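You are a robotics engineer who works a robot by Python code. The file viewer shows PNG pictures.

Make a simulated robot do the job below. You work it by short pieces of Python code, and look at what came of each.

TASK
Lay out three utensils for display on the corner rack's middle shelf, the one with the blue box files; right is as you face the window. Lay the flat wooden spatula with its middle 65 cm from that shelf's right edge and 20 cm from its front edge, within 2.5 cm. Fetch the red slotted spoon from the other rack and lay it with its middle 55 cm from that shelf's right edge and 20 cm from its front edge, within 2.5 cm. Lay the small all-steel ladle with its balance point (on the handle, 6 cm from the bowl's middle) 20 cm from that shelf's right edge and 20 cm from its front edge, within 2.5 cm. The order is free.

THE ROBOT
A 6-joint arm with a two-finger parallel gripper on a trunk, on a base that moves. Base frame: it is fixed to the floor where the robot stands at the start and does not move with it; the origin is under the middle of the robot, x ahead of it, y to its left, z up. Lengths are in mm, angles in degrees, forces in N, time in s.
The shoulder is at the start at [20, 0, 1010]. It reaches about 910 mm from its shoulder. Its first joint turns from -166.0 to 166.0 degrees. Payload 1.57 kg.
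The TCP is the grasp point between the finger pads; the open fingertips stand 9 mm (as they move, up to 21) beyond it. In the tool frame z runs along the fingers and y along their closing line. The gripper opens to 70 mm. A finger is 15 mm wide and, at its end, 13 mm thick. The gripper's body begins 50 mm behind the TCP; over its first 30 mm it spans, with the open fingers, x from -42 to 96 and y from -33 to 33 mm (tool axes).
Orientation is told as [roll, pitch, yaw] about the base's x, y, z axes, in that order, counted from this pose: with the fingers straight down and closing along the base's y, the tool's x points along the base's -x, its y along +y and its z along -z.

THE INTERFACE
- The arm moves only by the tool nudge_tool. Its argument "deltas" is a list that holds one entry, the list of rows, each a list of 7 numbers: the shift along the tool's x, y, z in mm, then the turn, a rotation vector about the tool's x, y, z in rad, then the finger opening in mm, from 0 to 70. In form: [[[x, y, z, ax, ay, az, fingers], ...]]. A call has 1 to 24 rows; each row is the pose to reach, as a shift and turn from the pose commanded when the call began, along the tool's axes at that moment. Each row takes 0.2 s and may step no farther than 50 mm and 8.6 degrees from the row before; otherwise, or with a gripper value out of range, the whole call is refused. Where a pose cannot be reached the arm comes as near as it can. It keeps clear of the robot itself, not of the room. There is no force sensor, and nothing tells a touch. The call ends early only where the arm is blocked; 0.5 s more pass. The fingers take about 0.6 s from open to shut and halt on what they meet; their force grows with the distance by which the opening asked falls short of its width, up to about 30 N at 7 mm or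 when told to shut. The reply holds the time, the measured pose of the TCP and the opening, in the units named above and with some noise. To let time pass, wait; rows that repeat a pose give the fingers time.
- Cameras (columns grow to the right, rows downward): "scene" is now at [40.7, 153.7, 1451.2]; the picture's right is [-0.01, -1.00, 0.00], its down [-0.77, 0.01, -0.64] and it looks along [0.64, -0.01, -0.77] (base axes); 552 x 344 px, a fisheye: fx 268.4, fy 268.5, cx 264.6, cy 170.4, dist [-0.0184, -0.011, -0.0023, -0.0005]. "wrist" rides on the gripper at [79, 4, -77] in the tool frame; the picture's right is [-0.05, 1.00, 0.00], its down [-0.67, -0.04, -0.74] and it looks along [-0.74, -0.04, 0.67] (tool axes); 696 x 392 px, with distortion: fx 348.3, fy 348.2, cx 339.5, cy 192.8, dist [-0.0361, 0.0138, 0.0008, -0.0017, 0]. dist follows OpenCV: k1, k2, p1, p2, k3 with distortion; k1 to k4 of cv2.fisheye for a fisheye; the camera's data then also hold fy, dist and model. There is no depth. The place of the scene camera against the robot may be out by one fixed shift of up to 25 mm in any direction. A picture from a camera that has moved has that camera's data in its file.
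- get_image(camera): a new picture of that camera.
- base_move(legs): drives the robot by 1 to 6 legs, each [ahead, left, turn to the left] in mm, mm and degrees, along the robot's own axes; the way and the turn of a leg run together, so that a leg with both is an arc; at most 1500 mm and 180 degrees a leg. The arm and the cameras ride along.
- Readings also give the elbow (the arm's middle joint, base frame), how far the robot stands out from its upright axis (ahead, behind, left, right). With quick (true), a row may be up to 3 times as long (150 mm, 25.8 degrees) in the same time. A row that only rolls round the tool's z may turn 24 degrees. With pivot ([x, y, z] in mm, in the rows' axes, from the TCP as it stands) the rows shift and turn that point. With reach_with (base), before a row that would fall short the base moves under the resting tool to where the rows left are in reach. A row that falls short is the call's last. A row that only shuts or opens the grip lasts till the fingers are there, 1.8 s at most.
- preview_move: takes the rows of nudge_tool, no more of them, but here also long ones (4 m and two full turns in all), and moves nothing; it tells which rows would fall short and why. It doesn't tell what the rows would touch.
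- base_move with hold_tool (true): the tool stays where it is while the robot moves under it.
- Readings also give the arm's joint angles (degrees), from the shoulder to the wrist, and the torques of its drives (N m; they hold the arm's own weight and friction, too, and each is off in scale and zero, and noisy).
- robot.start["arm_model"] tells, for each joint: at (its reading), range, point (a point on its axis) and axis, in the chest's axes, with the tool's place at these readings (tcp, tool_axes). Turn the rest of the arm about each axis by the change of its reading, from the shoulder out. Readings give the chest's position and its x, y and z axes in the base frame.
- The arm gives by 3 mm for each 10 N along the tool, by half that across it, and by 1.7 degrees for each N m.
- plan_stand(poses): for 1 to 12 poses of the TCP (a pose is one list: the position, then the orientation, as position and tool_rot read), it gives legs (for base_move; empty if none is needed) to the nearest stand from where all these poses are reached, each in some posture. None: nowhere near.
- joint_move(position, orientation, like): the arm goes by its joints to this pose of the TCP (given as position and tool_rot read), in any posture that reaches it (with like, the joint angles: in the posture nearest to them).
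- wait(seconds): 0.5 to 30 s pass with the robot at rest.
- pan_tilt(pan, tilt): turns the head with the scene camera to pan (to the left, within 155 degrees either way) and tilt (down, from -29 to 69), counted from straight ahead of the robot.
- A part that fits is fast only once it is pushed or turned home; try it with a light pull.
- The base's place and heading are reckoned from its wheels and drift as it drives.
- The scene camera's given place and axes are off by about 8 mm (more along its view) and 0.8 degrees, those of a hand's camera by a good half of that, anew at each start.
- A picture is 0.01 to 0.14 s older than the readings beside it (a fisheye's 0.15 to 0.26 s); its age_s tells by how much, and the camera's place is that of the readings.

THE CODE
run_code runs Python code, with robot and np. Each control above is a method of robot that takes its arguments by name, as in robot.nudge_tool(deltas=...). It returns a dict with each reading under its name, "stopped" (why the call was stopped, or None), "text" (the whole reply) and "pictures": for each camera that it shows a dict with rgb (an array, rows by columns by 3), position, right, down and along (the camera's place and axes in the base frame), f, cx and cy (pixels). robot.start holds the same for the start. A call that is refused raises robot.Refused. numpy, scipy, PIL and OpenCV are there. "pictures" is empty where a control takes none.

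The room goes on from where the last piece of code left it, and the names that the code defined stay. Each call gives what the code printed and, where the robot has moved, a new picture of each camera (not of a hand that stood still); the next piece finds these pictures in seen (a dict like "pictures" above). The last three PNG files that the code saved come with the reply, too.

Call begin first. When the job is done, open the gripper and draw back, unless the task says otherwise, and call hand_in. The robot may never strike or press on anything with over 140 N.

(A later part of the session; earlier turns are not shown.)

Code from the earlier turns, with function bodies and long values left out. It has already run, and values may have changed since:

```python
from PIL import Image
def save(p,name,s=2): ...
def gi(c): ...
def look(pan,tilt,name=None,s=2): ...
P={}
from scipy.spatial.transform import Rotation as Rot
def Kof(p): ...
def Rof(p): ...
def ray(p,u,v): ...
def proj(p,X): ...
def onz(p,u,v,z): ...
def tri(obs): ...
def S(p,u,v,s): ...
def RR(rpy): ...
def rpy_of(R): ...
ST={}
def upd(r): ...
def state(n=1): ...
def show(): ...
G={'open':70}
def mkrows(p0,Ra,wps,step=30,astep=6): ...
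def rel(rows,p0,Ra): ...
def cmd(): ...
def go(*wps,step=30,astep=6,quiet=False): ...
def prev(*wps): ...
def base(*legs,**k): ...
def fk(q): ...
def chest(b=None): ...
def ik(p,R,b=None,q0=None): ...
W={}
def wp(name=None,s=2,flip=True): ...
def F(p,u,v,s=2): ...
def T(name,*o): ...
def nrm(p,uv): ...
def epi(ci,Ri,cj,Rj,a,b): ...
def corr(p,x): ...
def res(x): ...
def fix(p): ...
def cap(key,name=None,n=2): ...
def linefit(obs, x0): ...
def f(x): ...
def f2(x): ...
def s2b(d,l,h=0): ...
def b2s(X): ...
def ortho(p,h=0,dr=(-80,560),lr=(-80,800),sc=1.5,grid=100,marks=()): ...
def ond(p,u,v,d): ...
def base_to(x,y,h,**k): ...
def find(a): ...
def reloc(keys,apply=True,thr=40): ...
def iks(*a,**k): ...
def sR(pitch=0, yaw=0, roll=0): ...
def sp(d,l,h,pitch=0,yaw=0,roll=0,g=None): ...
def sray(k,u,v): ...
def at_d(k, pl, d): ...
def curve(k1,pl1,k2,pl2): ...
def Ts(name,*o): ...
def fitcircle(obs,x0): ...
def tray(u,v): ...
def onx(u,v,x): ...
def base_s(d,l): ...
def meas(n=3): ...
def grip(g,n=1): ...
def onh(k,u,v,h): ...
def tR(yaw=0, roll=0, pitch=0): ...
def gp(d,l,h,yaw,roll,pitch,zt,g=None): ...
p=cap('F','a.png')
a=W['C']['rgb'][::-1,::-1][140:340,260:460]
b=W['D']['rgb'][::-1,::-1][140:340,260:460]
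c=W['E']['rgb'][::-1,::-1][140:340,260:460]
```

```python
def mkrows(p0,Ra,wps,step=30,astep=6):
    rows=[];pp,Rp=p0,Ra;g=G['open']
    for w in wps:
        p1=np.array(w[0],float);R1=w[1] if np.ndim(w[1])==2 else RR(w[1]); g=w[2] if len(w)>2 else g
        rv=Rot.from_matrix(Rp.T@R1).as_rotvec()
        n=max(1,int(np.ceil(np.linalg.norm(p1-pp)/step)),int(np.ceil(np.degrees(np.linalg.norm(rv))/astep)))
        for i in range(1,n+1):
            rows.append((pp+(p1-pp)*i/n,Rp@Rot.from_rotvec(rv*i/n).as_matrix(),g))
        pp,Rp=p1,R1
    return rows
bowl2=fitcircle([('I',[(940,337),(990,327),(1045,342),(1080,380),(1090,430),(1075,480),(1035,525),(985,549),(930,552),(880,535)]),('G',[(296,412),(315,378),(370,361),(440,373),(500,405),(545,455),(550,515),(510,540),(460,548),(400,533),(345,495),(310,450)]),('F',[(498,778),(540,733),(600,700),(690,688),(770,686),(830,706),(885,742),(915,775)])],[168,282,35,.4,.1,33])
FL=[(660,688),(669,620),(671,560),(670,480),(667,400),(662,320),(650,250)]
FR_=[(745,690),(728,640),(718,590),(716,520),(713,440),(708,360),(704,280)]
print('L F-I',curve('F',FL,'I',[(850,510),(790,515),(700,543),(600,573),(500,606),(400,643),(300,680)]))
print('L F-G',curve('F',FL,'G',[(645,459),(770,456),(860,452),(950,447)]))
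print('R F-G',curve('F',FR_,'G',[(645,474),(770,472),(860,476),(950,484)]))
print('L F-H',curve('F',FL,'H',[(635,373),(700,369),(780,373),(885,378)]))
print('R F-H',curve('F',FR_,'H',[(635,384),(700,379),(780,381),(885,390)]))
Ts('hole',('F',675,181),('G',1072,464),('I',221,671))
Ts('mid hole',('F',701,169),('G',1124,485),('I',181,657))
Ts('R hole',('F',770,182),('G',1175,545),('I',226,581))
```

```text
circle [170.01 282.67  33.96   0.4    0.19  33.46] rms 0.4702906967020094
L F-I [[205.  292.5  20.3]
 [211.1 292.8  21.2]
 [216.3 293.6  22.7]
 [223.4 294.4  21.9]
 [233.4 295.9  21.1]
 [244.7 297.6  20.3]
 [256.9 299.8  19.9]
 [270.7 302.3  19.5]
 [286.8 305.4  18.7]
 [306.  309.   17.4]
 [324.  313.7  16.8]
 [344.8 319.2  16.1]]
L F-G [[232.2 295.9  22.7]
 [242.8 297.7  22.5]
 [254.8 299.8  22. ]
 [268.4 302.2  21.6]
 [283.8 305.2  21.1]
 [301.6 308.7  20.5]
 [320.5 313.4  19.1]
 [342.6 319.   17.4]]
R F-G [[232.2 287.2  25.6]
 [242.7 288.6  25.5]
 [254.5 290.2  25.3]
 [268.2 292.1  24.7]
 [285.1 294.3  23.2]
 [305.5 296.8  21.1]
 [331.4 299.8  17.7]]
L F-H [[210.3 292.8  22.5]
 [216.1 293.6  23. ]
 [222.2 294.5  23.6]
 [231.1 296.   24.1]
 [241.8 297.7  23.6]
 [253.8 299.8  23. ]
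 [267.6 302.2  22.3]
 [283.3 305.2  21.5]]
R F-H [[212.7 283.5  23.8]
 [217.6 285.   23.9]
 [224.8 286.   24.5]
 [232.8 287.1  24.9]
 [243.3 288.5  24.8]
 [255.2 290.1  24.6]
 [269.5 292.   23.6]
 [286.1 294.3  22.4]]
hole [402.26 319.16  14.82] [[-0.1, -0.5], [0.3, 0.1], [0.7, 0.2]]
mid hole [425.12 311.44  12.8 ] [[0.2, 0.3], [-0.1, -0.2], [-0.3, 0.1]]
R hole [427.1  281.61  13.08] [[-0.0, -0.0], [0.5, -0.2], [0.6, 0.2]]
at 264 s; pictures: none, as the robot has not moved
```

```python
go(sp(210,295,100,-12,0),gp(205,293,75,9,-11,-3,11,19),step=15)
go(gp(226,292,48,9,-10,0,11),step=8,astep=3)
go(gp(228.5,292.3,32,9,-10,0,11),step=4);m0=meas(2);print(m0)
for h in (27,25,23.5,22,21):
    go(gp(228.5,292.3,h,9,-10,0,11),step=3,quiet=True);m=meas(2);print(h,m)
    if m[1][1]-m0[1][1]>1.0: break
p=cap('J','a.png')
```

```text
t 268.3 pos [611.9, 118.3, 1283.2] rot [-10.8, -2.8, 16.5] open 18.5 q [-5.9, 32.7, 0.0, 33.4, -11.2, 110.1, -7.0] elbow [287.1, 76.1, 1294.4] base [45.8, 22.4, 7.6] stop None
t 269.7 pos [632.5, 120.6, 1258.8] rot [-10.2, 0.0, 16.4] open 18.5 q [-5.3, 40.0, 0.0, 25.0, -10.9, 113.9, -8.1] elbow [322.3, 80.3, 1267.4] base [45.8, 22.3, 7.6] stop None
t 271.0 pos [635.4, 120.4, 1242.2] rot [-10.1, 0.0, 16.4] open 18.5 q [-5.3, 37.2, 0.0, 33.1, -10.5, 108.7, -7.0] elbow [306.5, 78.1, 1274.1] base [45.8, 22.3, 7.6] stop None
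(array([229.46, 293.31,  42.35]), array([  0.37, -26.27,   0.  ,  -7.97,  -0.34,   0.03,  -0.03]), np.float64(18.5))
27 (array([228.84, 291.68,  36.7 ]), array([  0.36, -26.04,   0.06,  -8.1 ,  -0.36,  -0.01,  -0.01]), np.float64(18.5))
25 (array([228.3 , 292.56,  35.95]), array([  0.3 , -25.92,   0.1 ,  -8.  ,  -0.34,  -0.01,  -0.01]), np.float64(18.5))
23.5 (array([229.34, 292.42,  34.7 ]), array([  0.39, -26.02,   0.1 ,  -8.13,  -0.35,   0.05,  -0.02]), np.float64(18.5))
22 (array([229.12, 294.16,  33.  ]), array([  0.4 , -25.96,   0.07,  -8.16,  -0.35,   0.02,  -0.03]), np.float64(18.5))
21 (array([229.15, 294.41,  30.95]), array([  0.39, -25.89,   0.05,  -8.23,  -0.35,   0.03,  -0.02]), np.float64(18.5))
at 281 s; pictures: scene, wrist, a.png
```

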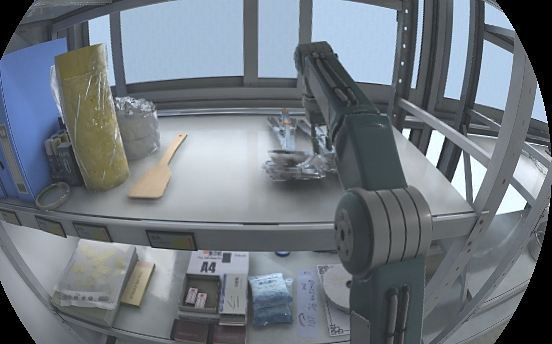

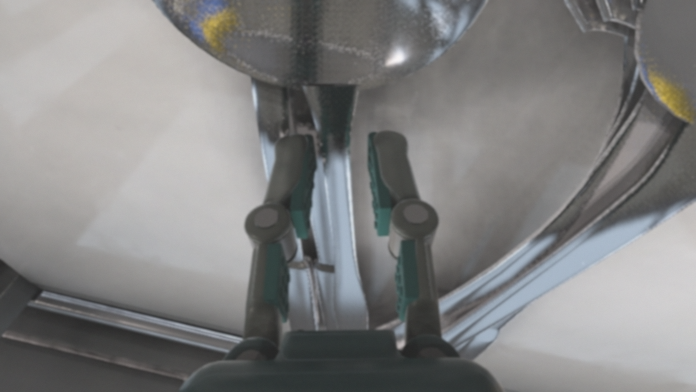

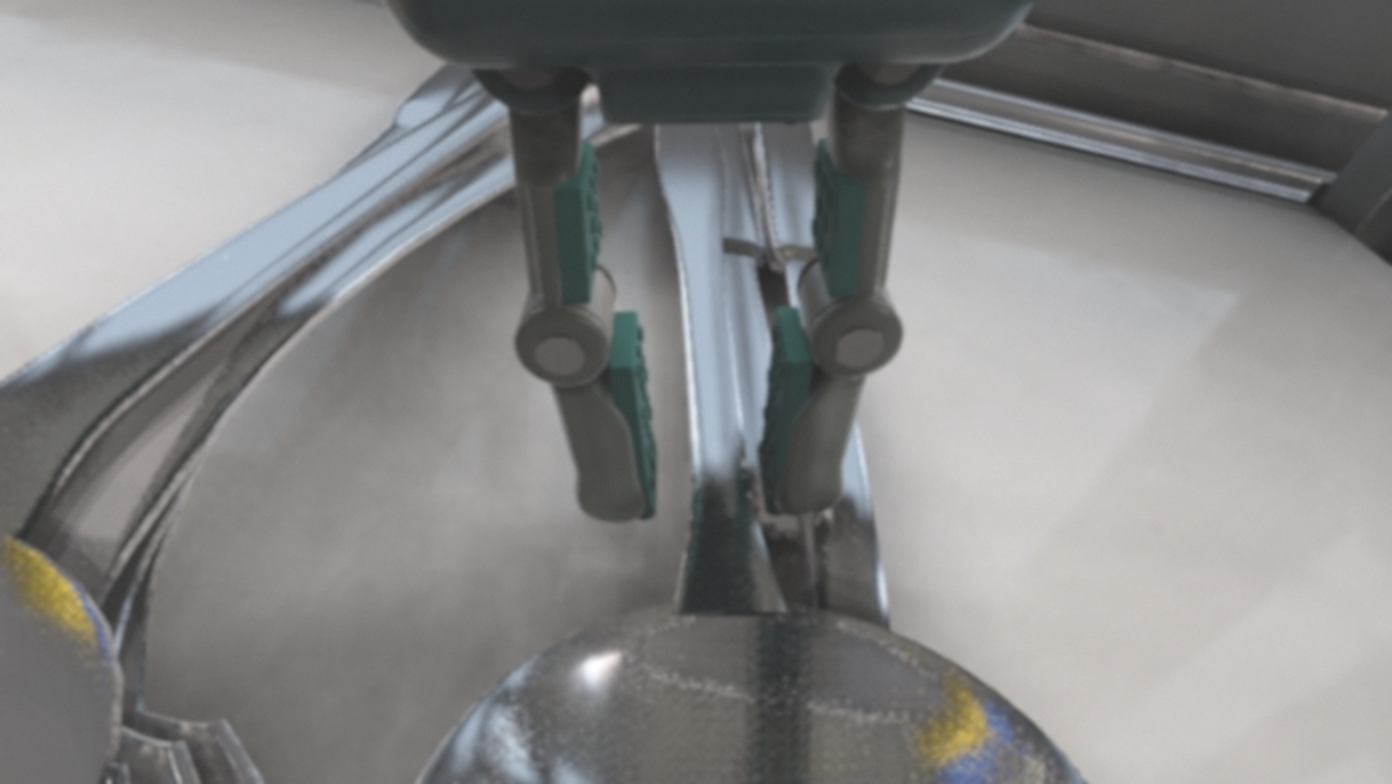

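```python
LOG=[]
def snap(tag):
    r=upd(robot.wait(seconds=0.5));p=gi('wrist');LOG.append((tag,p));print(tag,r['time'],b2s(r['position']),r['opening'],r['joint torques'][1],r['joint torques'][3],r['joint torques'][5])
def sheet(name,items,box=(0,392,200,520),cols=4,s=1.5):
    ims=[p['rgb'][::-1,::-1][box[0]:box[1],box[2]:box[3]] for t,p in items]
    while len(ims)%cols: ims.append(ims[0]*0)
    a=np.vstack([np.hstack(ims[i:i+cols]) for i in range(0,len(ims),cols)])
    Image.fromarray(a).resize((int(a.shape[1]*s),int(a.shape[0]*s)),Image.LANCZOS).save(name)
go(gp(228.5,291.3,21,9,-10,0,11),quiet=True);snap('pre')
grip(12);snap('12');grip(5);snap('5');snap('5b')
go(gp(228.5,291.5,26.5,9,-10,0,11),step=2,quiet=True);snap('lift')
robot.wait(seconds=1);snap('l2');robot.wait(seconds=2);snap('l3');robot.wait(seconds=2);snap('l4')
sheet('a.png',LOG)
```

```text
pre 281.8 [229.89 292.75  31.2 ] 18.5 -26.23 -8.03 0.03
12 282.9 [227.7  292.94  31.6 ] 11.7 -25.8 -8.21 0.01
5 284.2 [229.62 292.99  31.4 ] 8.9 -24.86 -7.86 0.11
5b 284.7 [229.62 292.99  31.4 ] 8.9 -25.01 -7.73 0.11
lift 286.2 [229.18 291.94  36.  ] 8.9 -26.71 -8.28 0.04
l2 287.7 [229.18 291.94  36.  ] 8.9 -26.51 -8.33 0.04
l3 290.2 [229.18 291.94  36.  ] 8.9 -26.55 -8.26 -0.01
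l4 292.8 [229.18 291.94  36.  ] 8.9 -26.48 -8.27 0.03
at 293 s; pictures: scene, wrist, a.png
```

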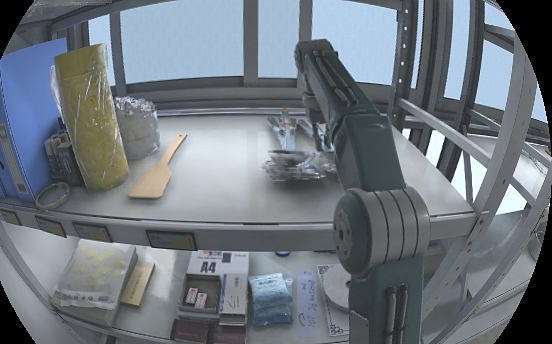

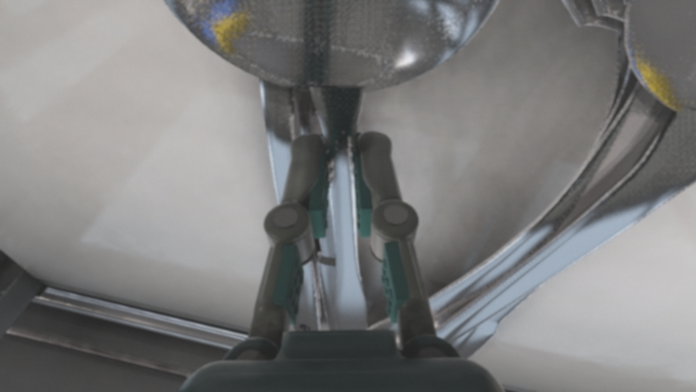

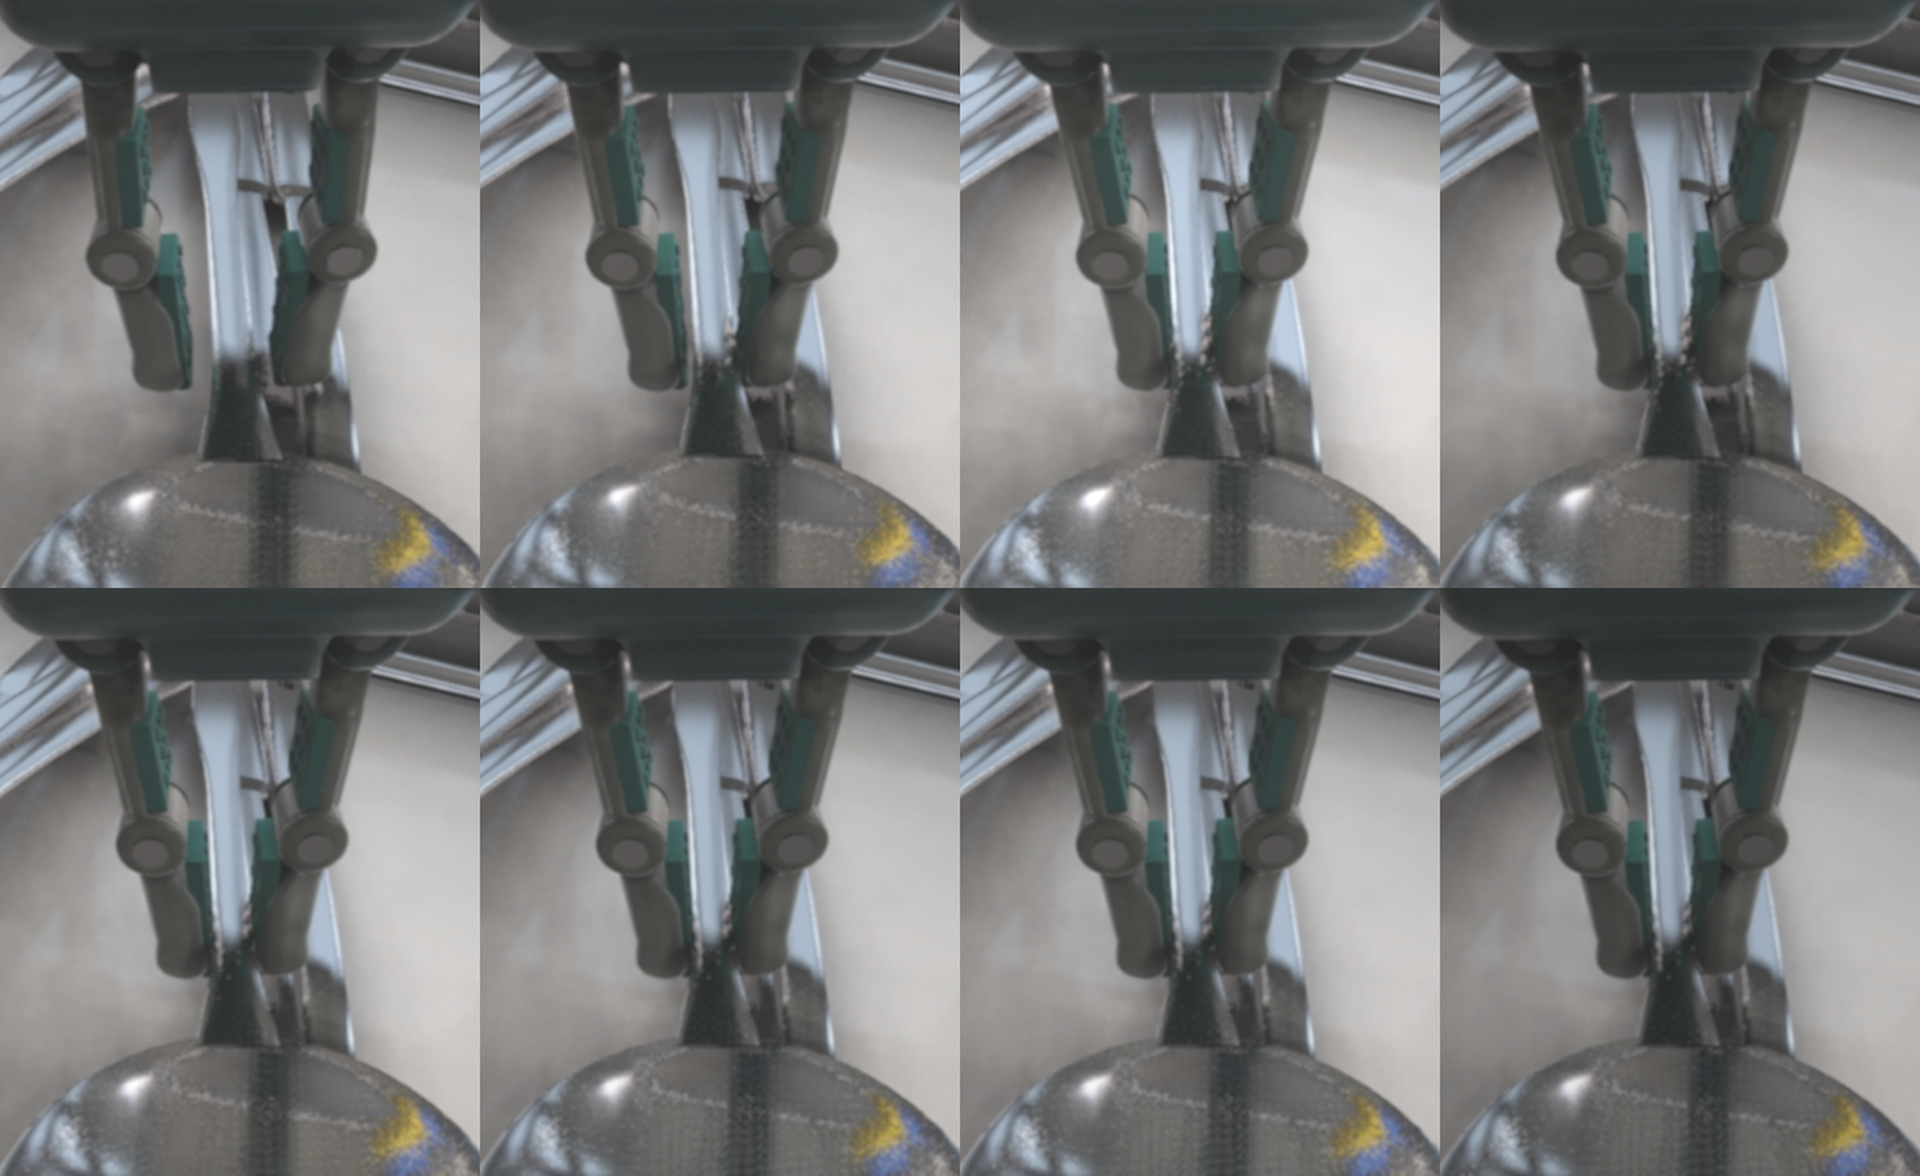

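```python
LOG=[LOG[-1]]
go(gp(228,291.5,36,9,-10,0,11),step=2.5,quiet=True);snap('l5')
go(gp(225,291,47,9,-8,0,11),step=3,quiet=True);snap('l6');robot.wait(seconds=1);snap('l7')
sheet('a.png',LOG);P['o']=gi('scene');save(P['o'],'b.png',3)
```

```text
l5 294.2 [228.75 294.01  45.5 ] 8.9 -26.96 -8.01 -0.01
l6 295.8 [225.69 291.49  57.2 ] 8.9 -27.09 -7.69 -0.01
l7 297.3 [225.7  291.59  57.2 ] 8.9 -27.03 -7.77 0.03
at 297 s; pictures: scene, wrist, a.png, b.png
```

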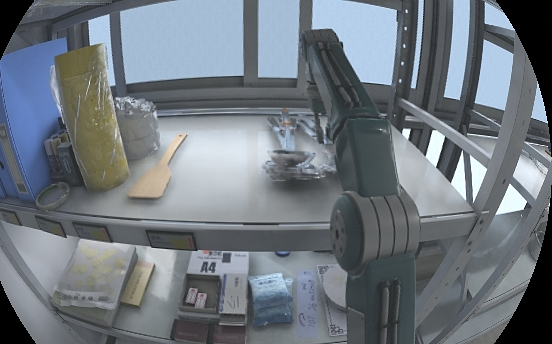

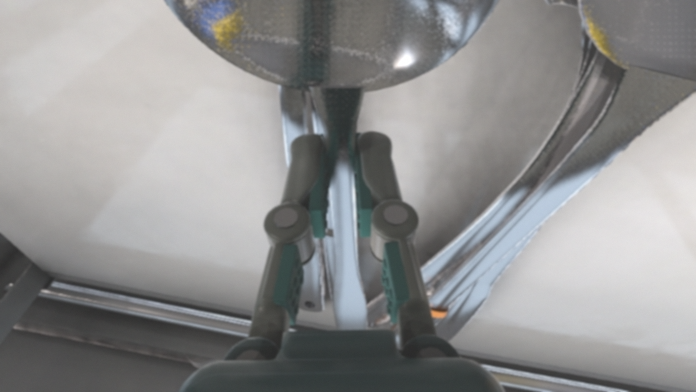

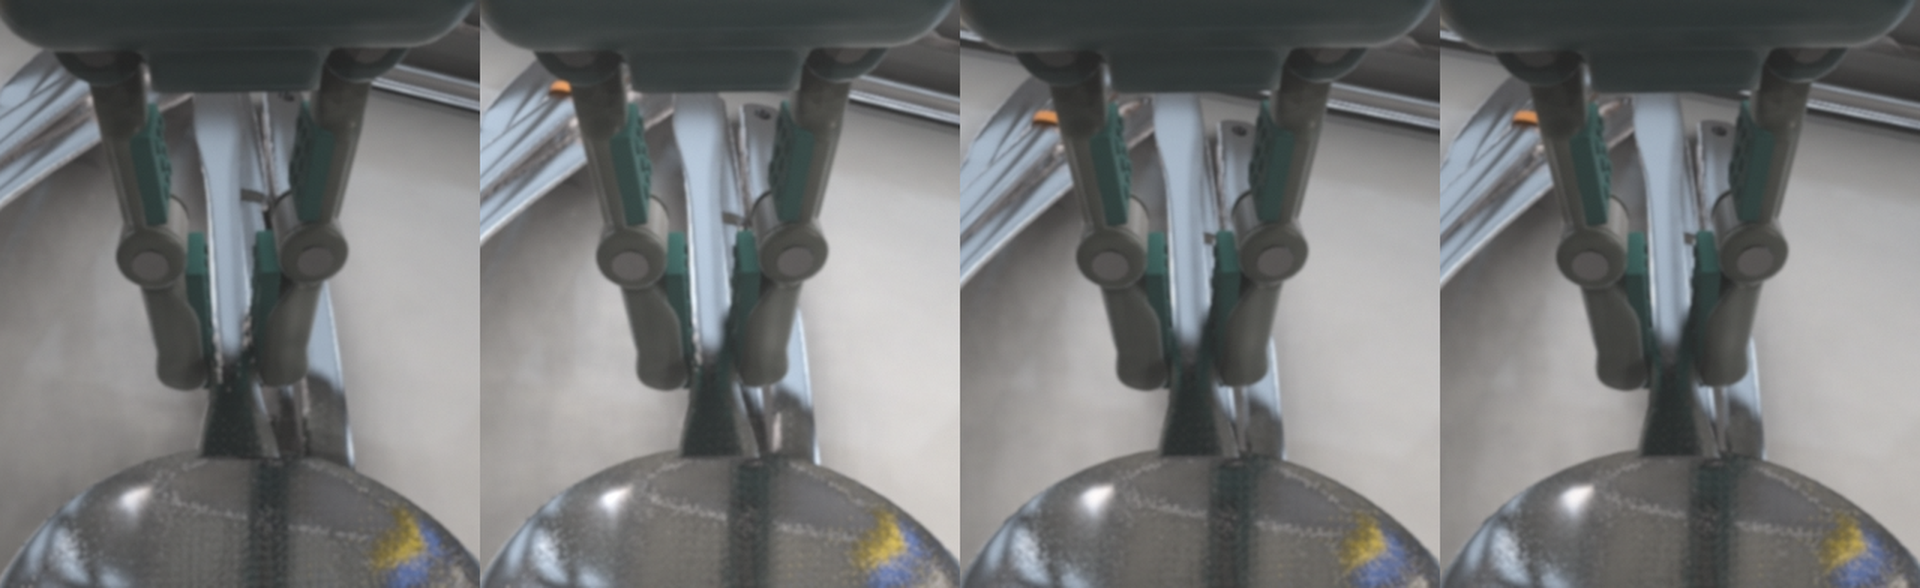

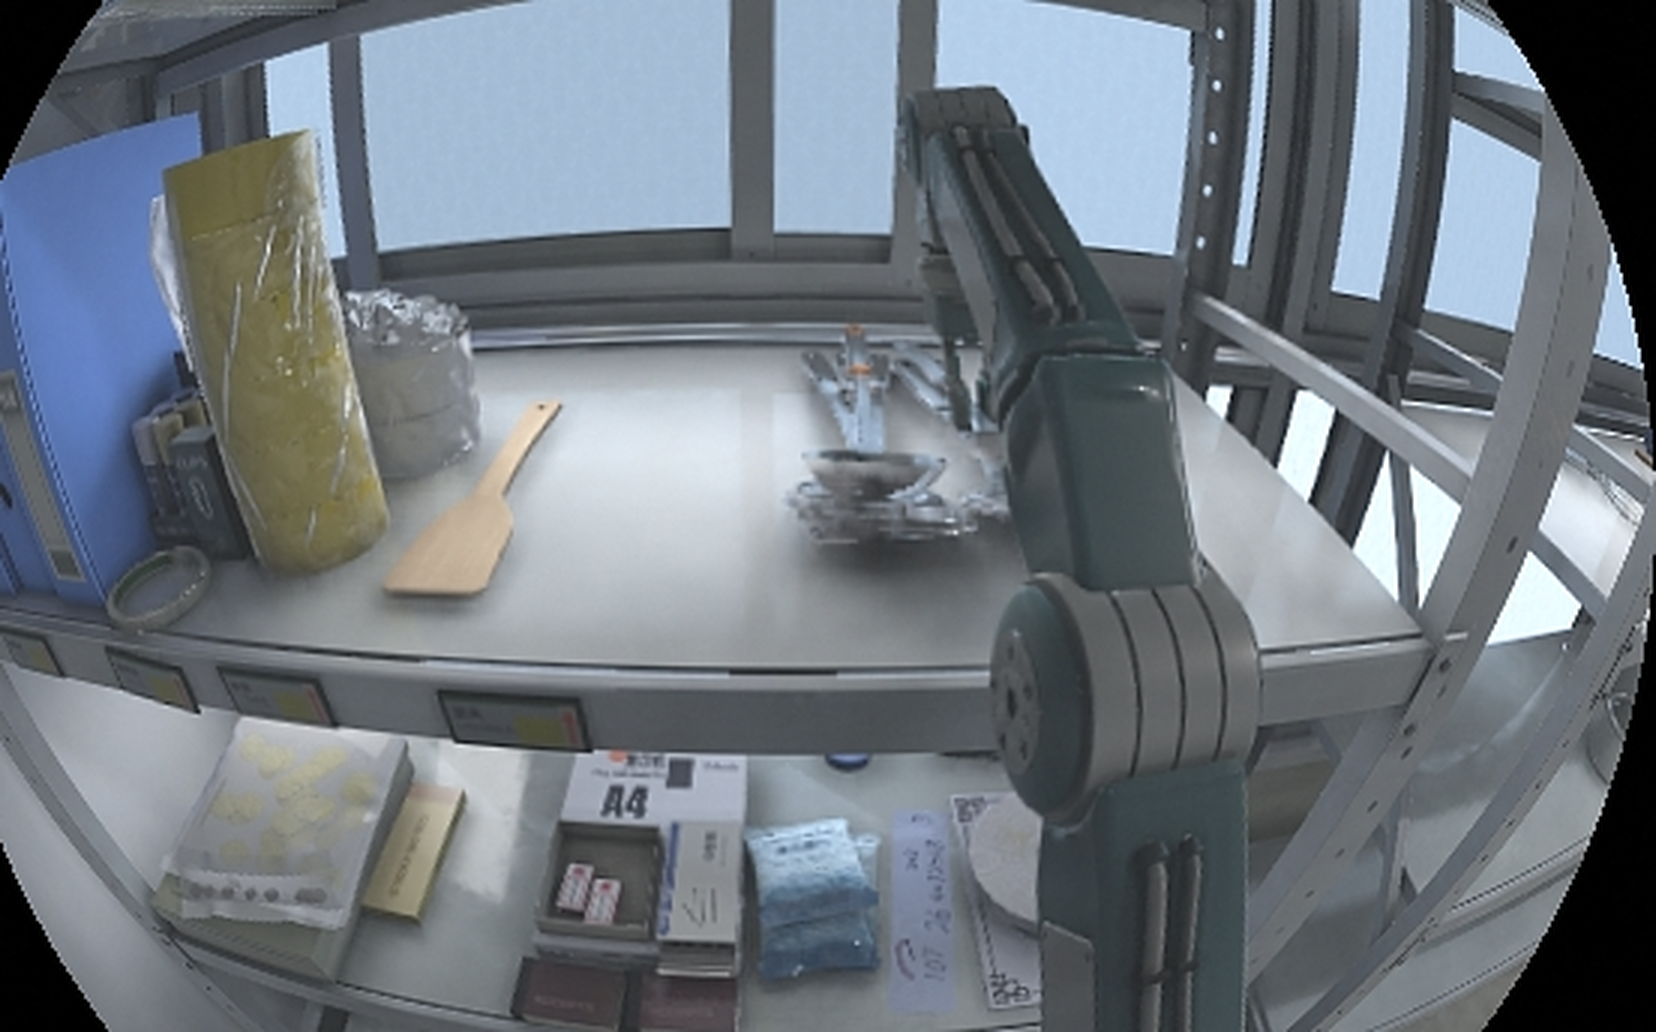

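```python
LOG=[LOG[-1]]
go(gp(222,190,48,12,-4,0,11),step=7,astep=2,quiet=True);snap('m1')
go(gp(197,191,40,15,-3,0,11),step=5,astep=2,quiet=True);snap('m2')
go(gp(197,192,22,15,-3,0,11),step=3,astep=2,quiet=True);snap('m3')
cap('K','a.png',1);P['p']=gi('scene');save(P['p'],'b.png',3)
```

```text
m1 302.0 [222.94 190.07  59.1 ] 8.9 -27.66 -7.59 -0.02
m2 304.2 [198.24 191.73  50.1 ] 8.9 -24.22 -8.48 0.06
m3 306.3 [197.13 192.49  31.8 ] 8.9 -24.25 -8.76 0.04
at 307 s; pictures: scene, wrist, a.png, b.png
```

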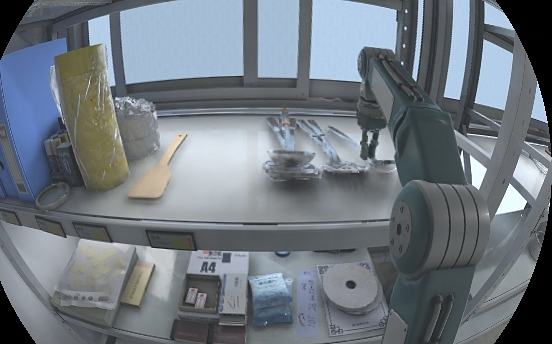

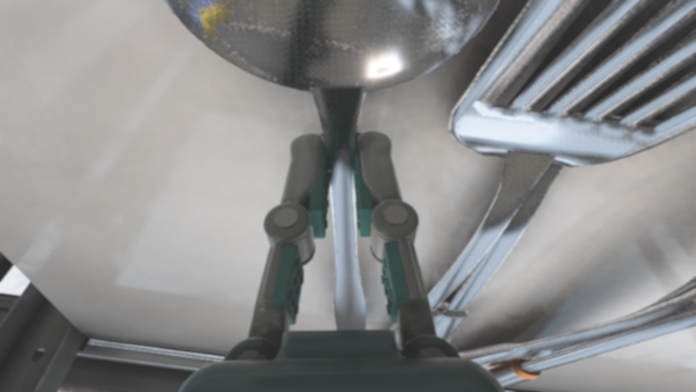

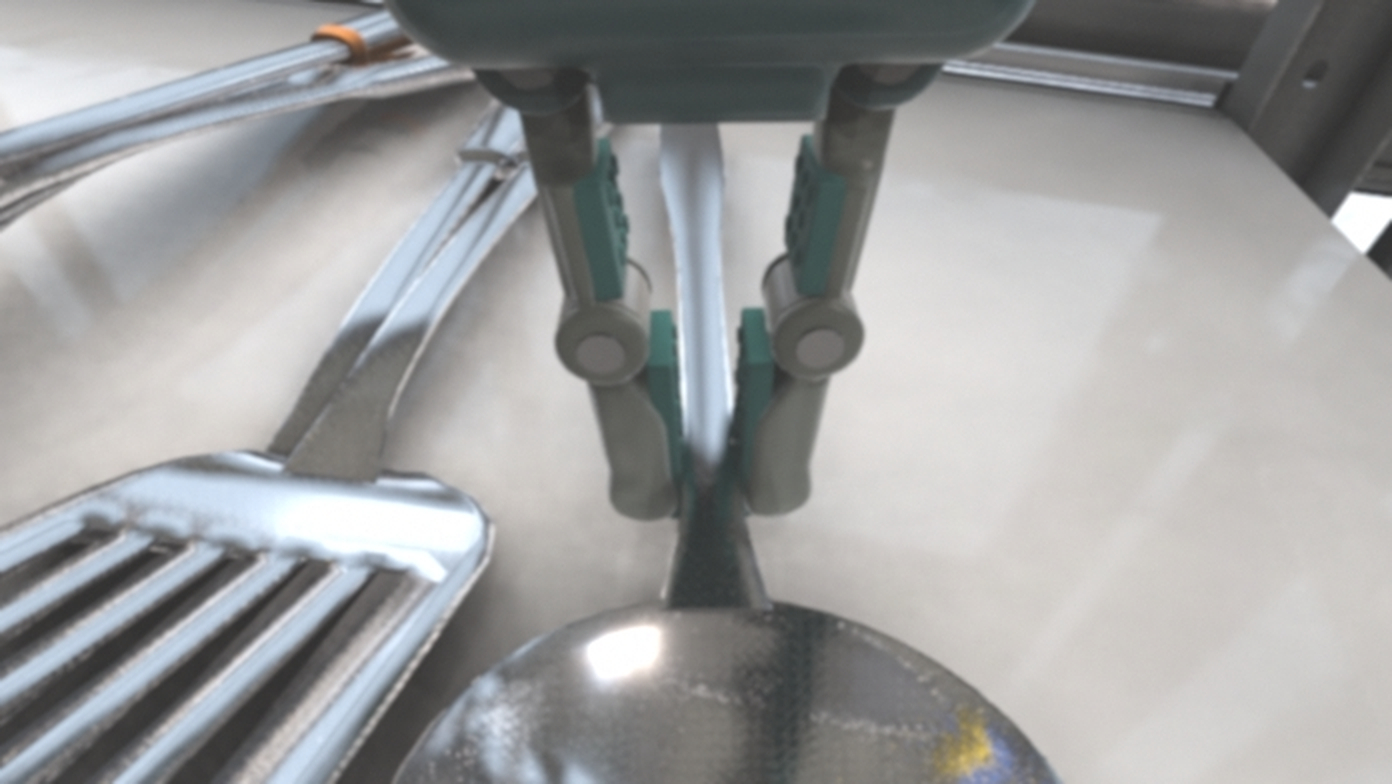

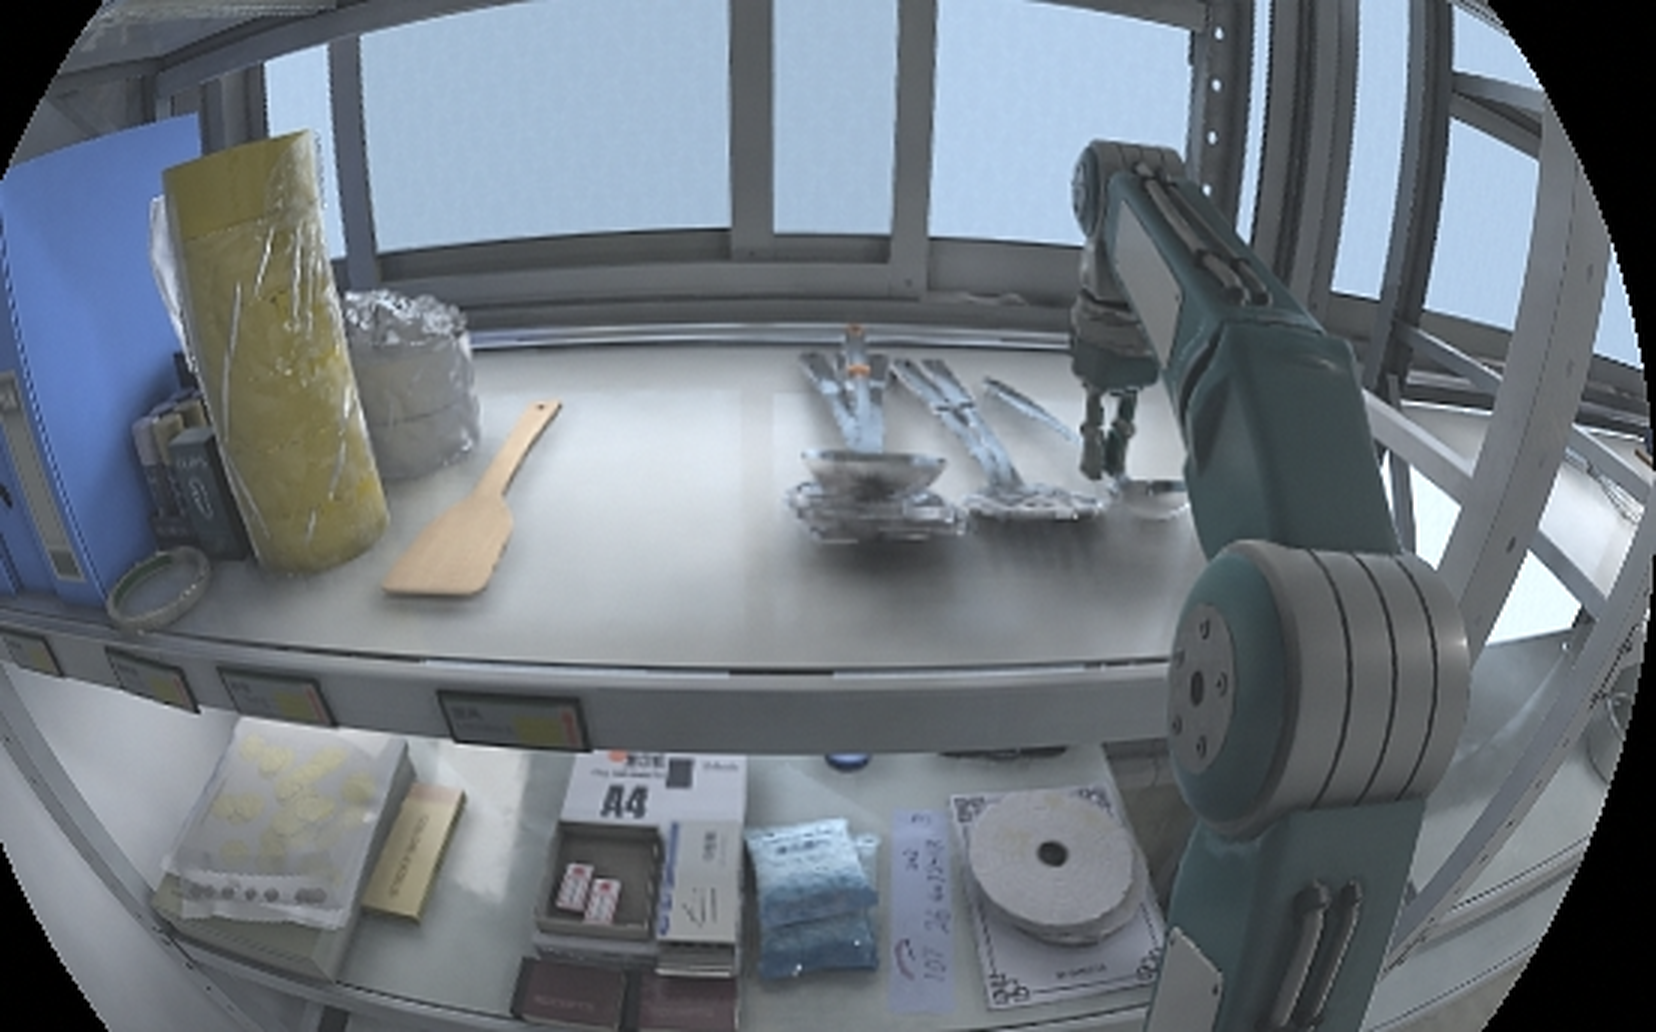

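```python
LOG=[LOG[-1]]
go(gp(197,193.5,18,15,-3,0,11),step=2,quiet=True);m0=meas(1);print(m0)
for h in (15.5,13.5,12,11,10,9):
    go(gp(197,193.5,h,15,-3,0,11),step=2,quiet=True);m=meas(1);print(h,m)
    if m[1][1]-m0[1][1]>1.2: break
snap('down');grip(10);snap('10');grip(15);snap('15');grip(22);snap('22')
go(gp(197,193.5,45,15,-3,0,11),step=5,quiet=True);snap('up');robot.wait(seconds=2);snap('up2')
sheet('a.png',LOG)
go(sp(120,195,100,-5,5,0,70),sp(60,195,110,0,0),step=15)
p=cap('L','b.png');ortho(p,h=15,dr=(0,450),lr=(50,450),sc=2.5,grid=50).save('c.png')
```

```text
(array([198.64, 194.  ,  27.2 ]), array([  0.37, -24.35,   0.1 ,  -8.64,  -0.14,   0.03,  -0.02]), np.float64(8.9))
15.5 (array([198.21, 193.75,  25.8 ]), array([  0.39, -24.18,   0.13,  -8.78,  -0.14,   0.03,  -0.01]), np.float64(8.9))
13.5 (array([197.97, 193.48,  24.4 ]), array([  0.3 , -24.31,  -0.04,  -8.73,  -0.15,   0.05,  -0.02]), np.float64(8.9))
12 (array([198.46, 193.42,  22.2 ]), array([  0.44, -24.27,   0.08,  -8.72,  -0.15,   0.03,  -0.01]), np.float64(8.9))
11 (array([198.43, 193.93,  20.8 ]), array([  0.08, -22.9 ,   0.12,  -8.6 ,   0.02,   0.05,  -0.03]), np.float64(8.9))
down 313.1 [198.43 193.93  20.8 ] 8.9 -23.25 -8.32 0.0
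10 314.4 [198.72 193.79  20.9 ] 9.3 -23.23 -8.0 0.09
15 315.6 [197.88 194.3   21.1 ] 15.1 -22.56 -8.1 -0.08
22 316.8 [198.   193.68  21.  ] 22.6 -22.83 -8.01 -0.01
up 319.2 [199.29 192.8   55.1 ] 22.6 -24.73 -7.93 0.01
up2 321.7 [199.29 192.8   55.1 ] 22.6 -24.41 -8.09 0.03
t 324.3 pos [481.0, 1.4, 1309.4] rot [-0.2, 0.0, 7.5] open 69.7 q [10.6, 7.0, 0.0, 66.6, -0.1, 106.3, -10.7] elbow [145.0, 19.8, 1365.4] base [45.8, 22.4, 7.6] stop None
at 325 s; pictures: scene, wrist, a.png, b.png, c.png
```

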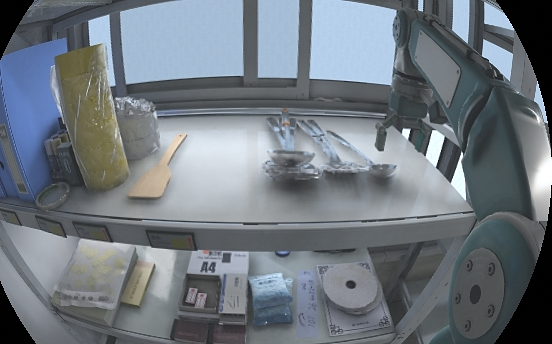

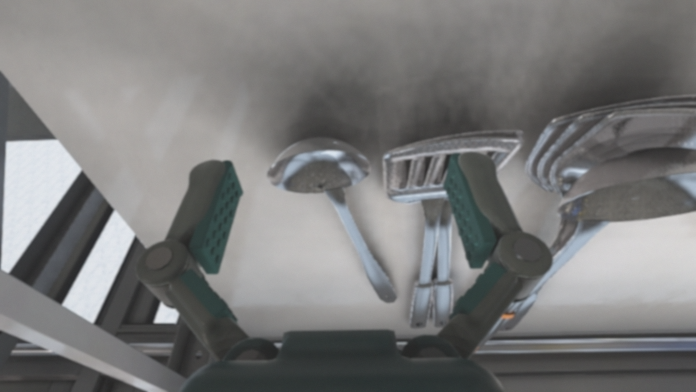

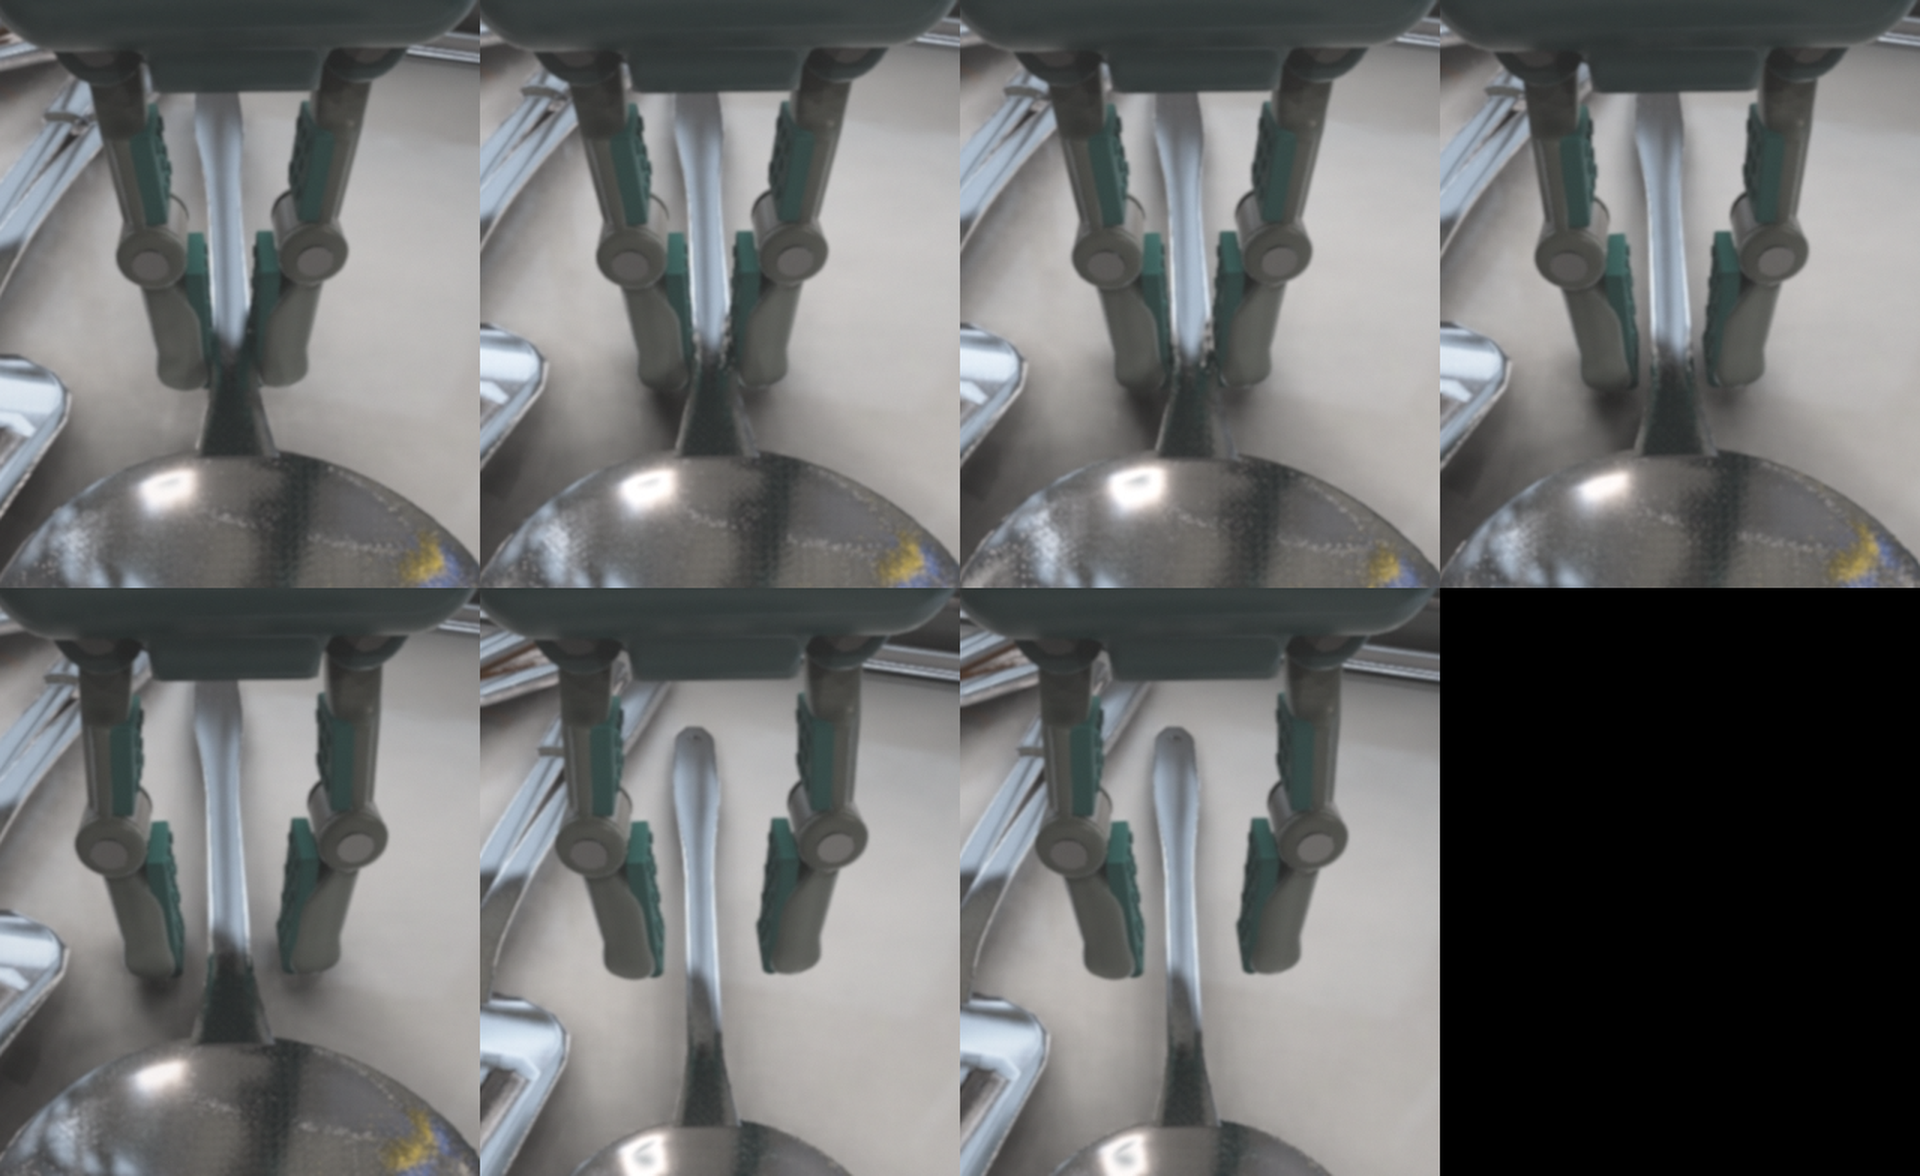

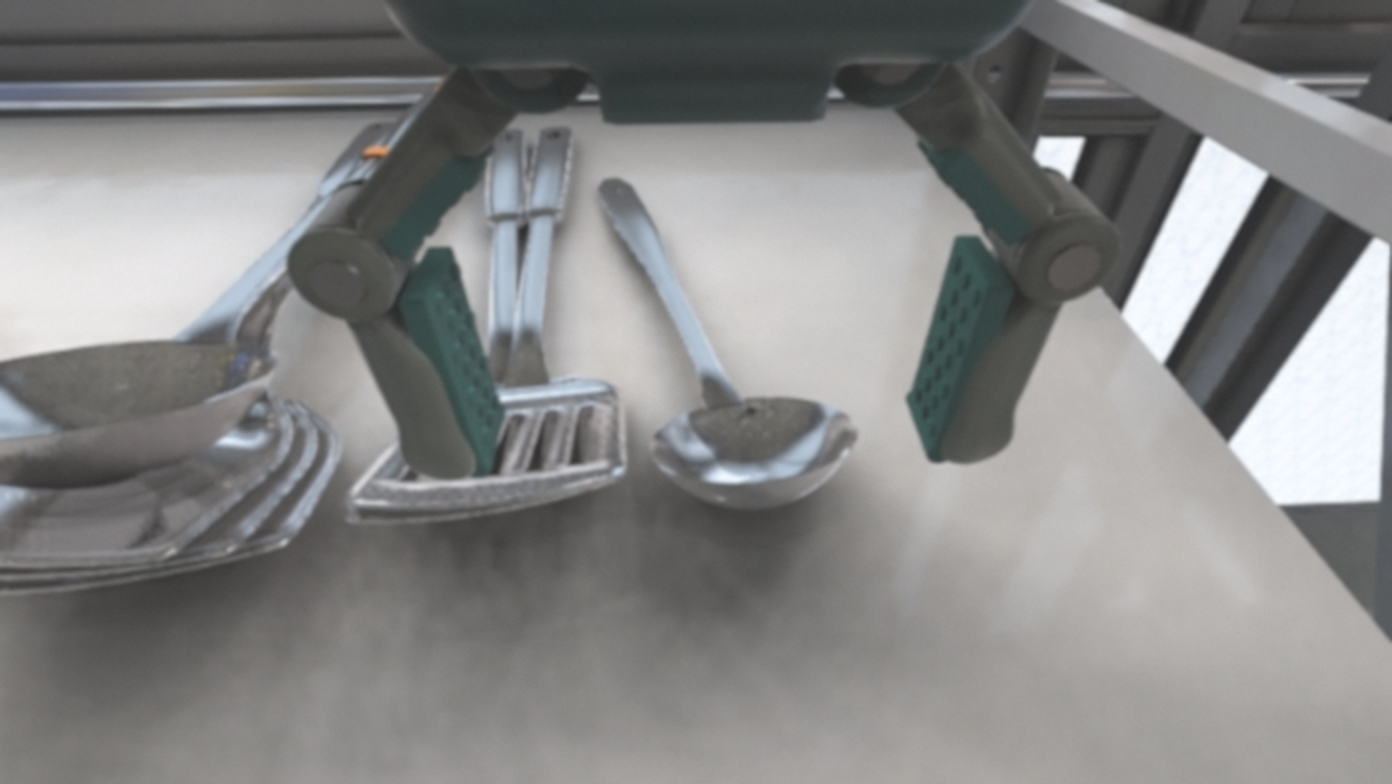

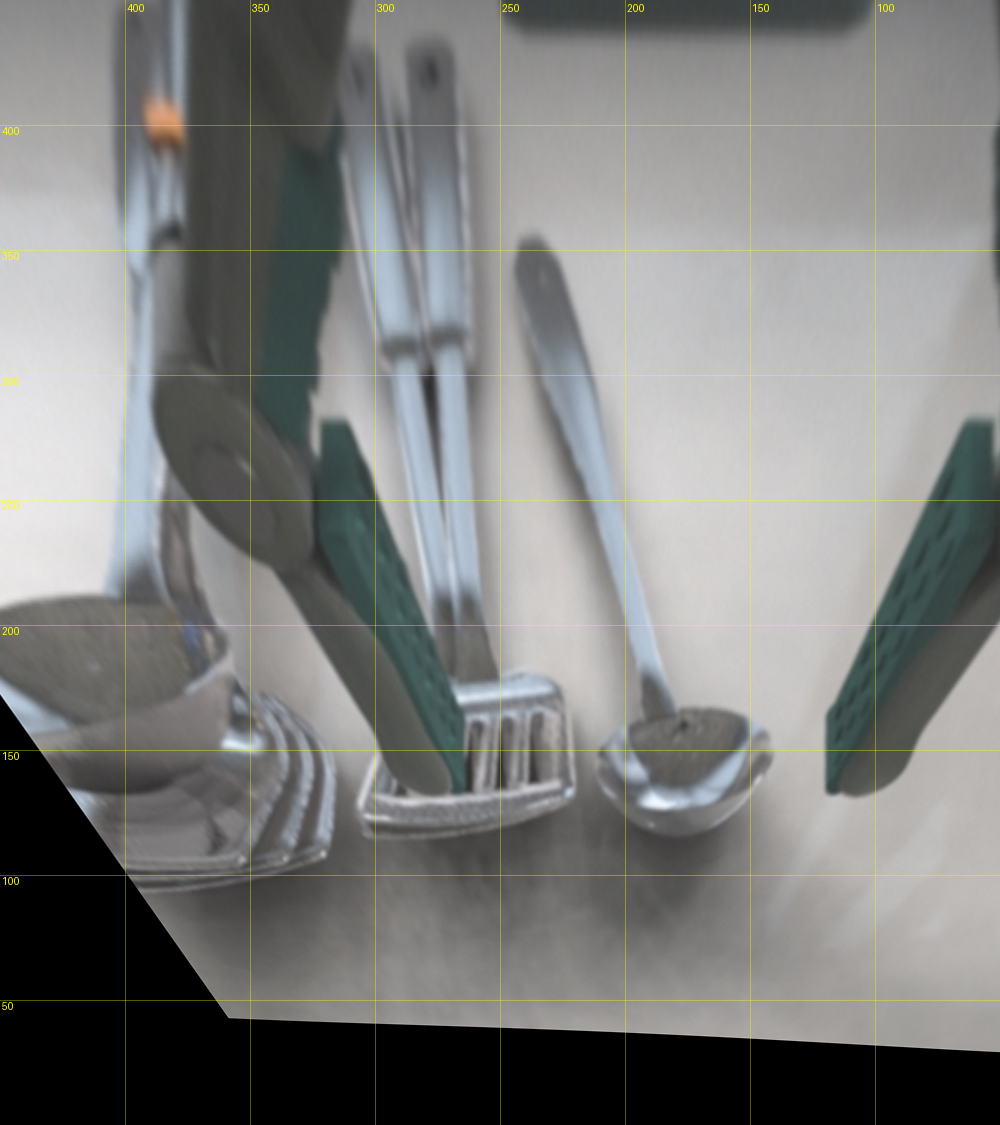

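```python
go(sp(-40,250,115,0),sp(-105,273,115,0),step=20)
print(ST['stands out'])
base([-170,0,0])
base([0,-1150,0]);print(b2s(ST['robot x, y, heading'])[:2])
P['q']=look(-10,28,'a.png',3)
P['r']=look(-45,45,'b.png',2)
```

```text
t 328.3 pos [306.3, 57.4, 1313.2] rot [-0.2, 0.0, 7.5] open 69.7 q [-0.5, -19.8, 0.0, 92.6, -0.1, 107.2, 0.4] elbow [-19.7, 10.2, 1365.5] base [45.7, 22.3, 7.6] stop None
[369.0, 356.0, 331.0, 319.0]
t 329.9 pos [136.2, 37.1, 1313.9] rot [-0.1, -0.1, 7.7] open 69.7 q [-0.5, -19.9, 0.0, 92.6, -0.1, 107.1, 0.4] elbow [-189.3, -10.1, 1364.9] base [-118.3, 0.2, 7.5] stop None
t 335.6 pos [304.3, -1116.0, 1313.8] rot [0.0, 0.0, 9.1] open 69.7 q [-0.6, -19.8, 0.0, 92.6, -0.1, 107.2, 0.5] elbow [-24.2, -1169.8, 1363.8] base [43.5, -1160.5, 8.8] stop None
[-525.64 -898.69]
at 339 s; pictures: scene, wrist, a.png, b.png
```

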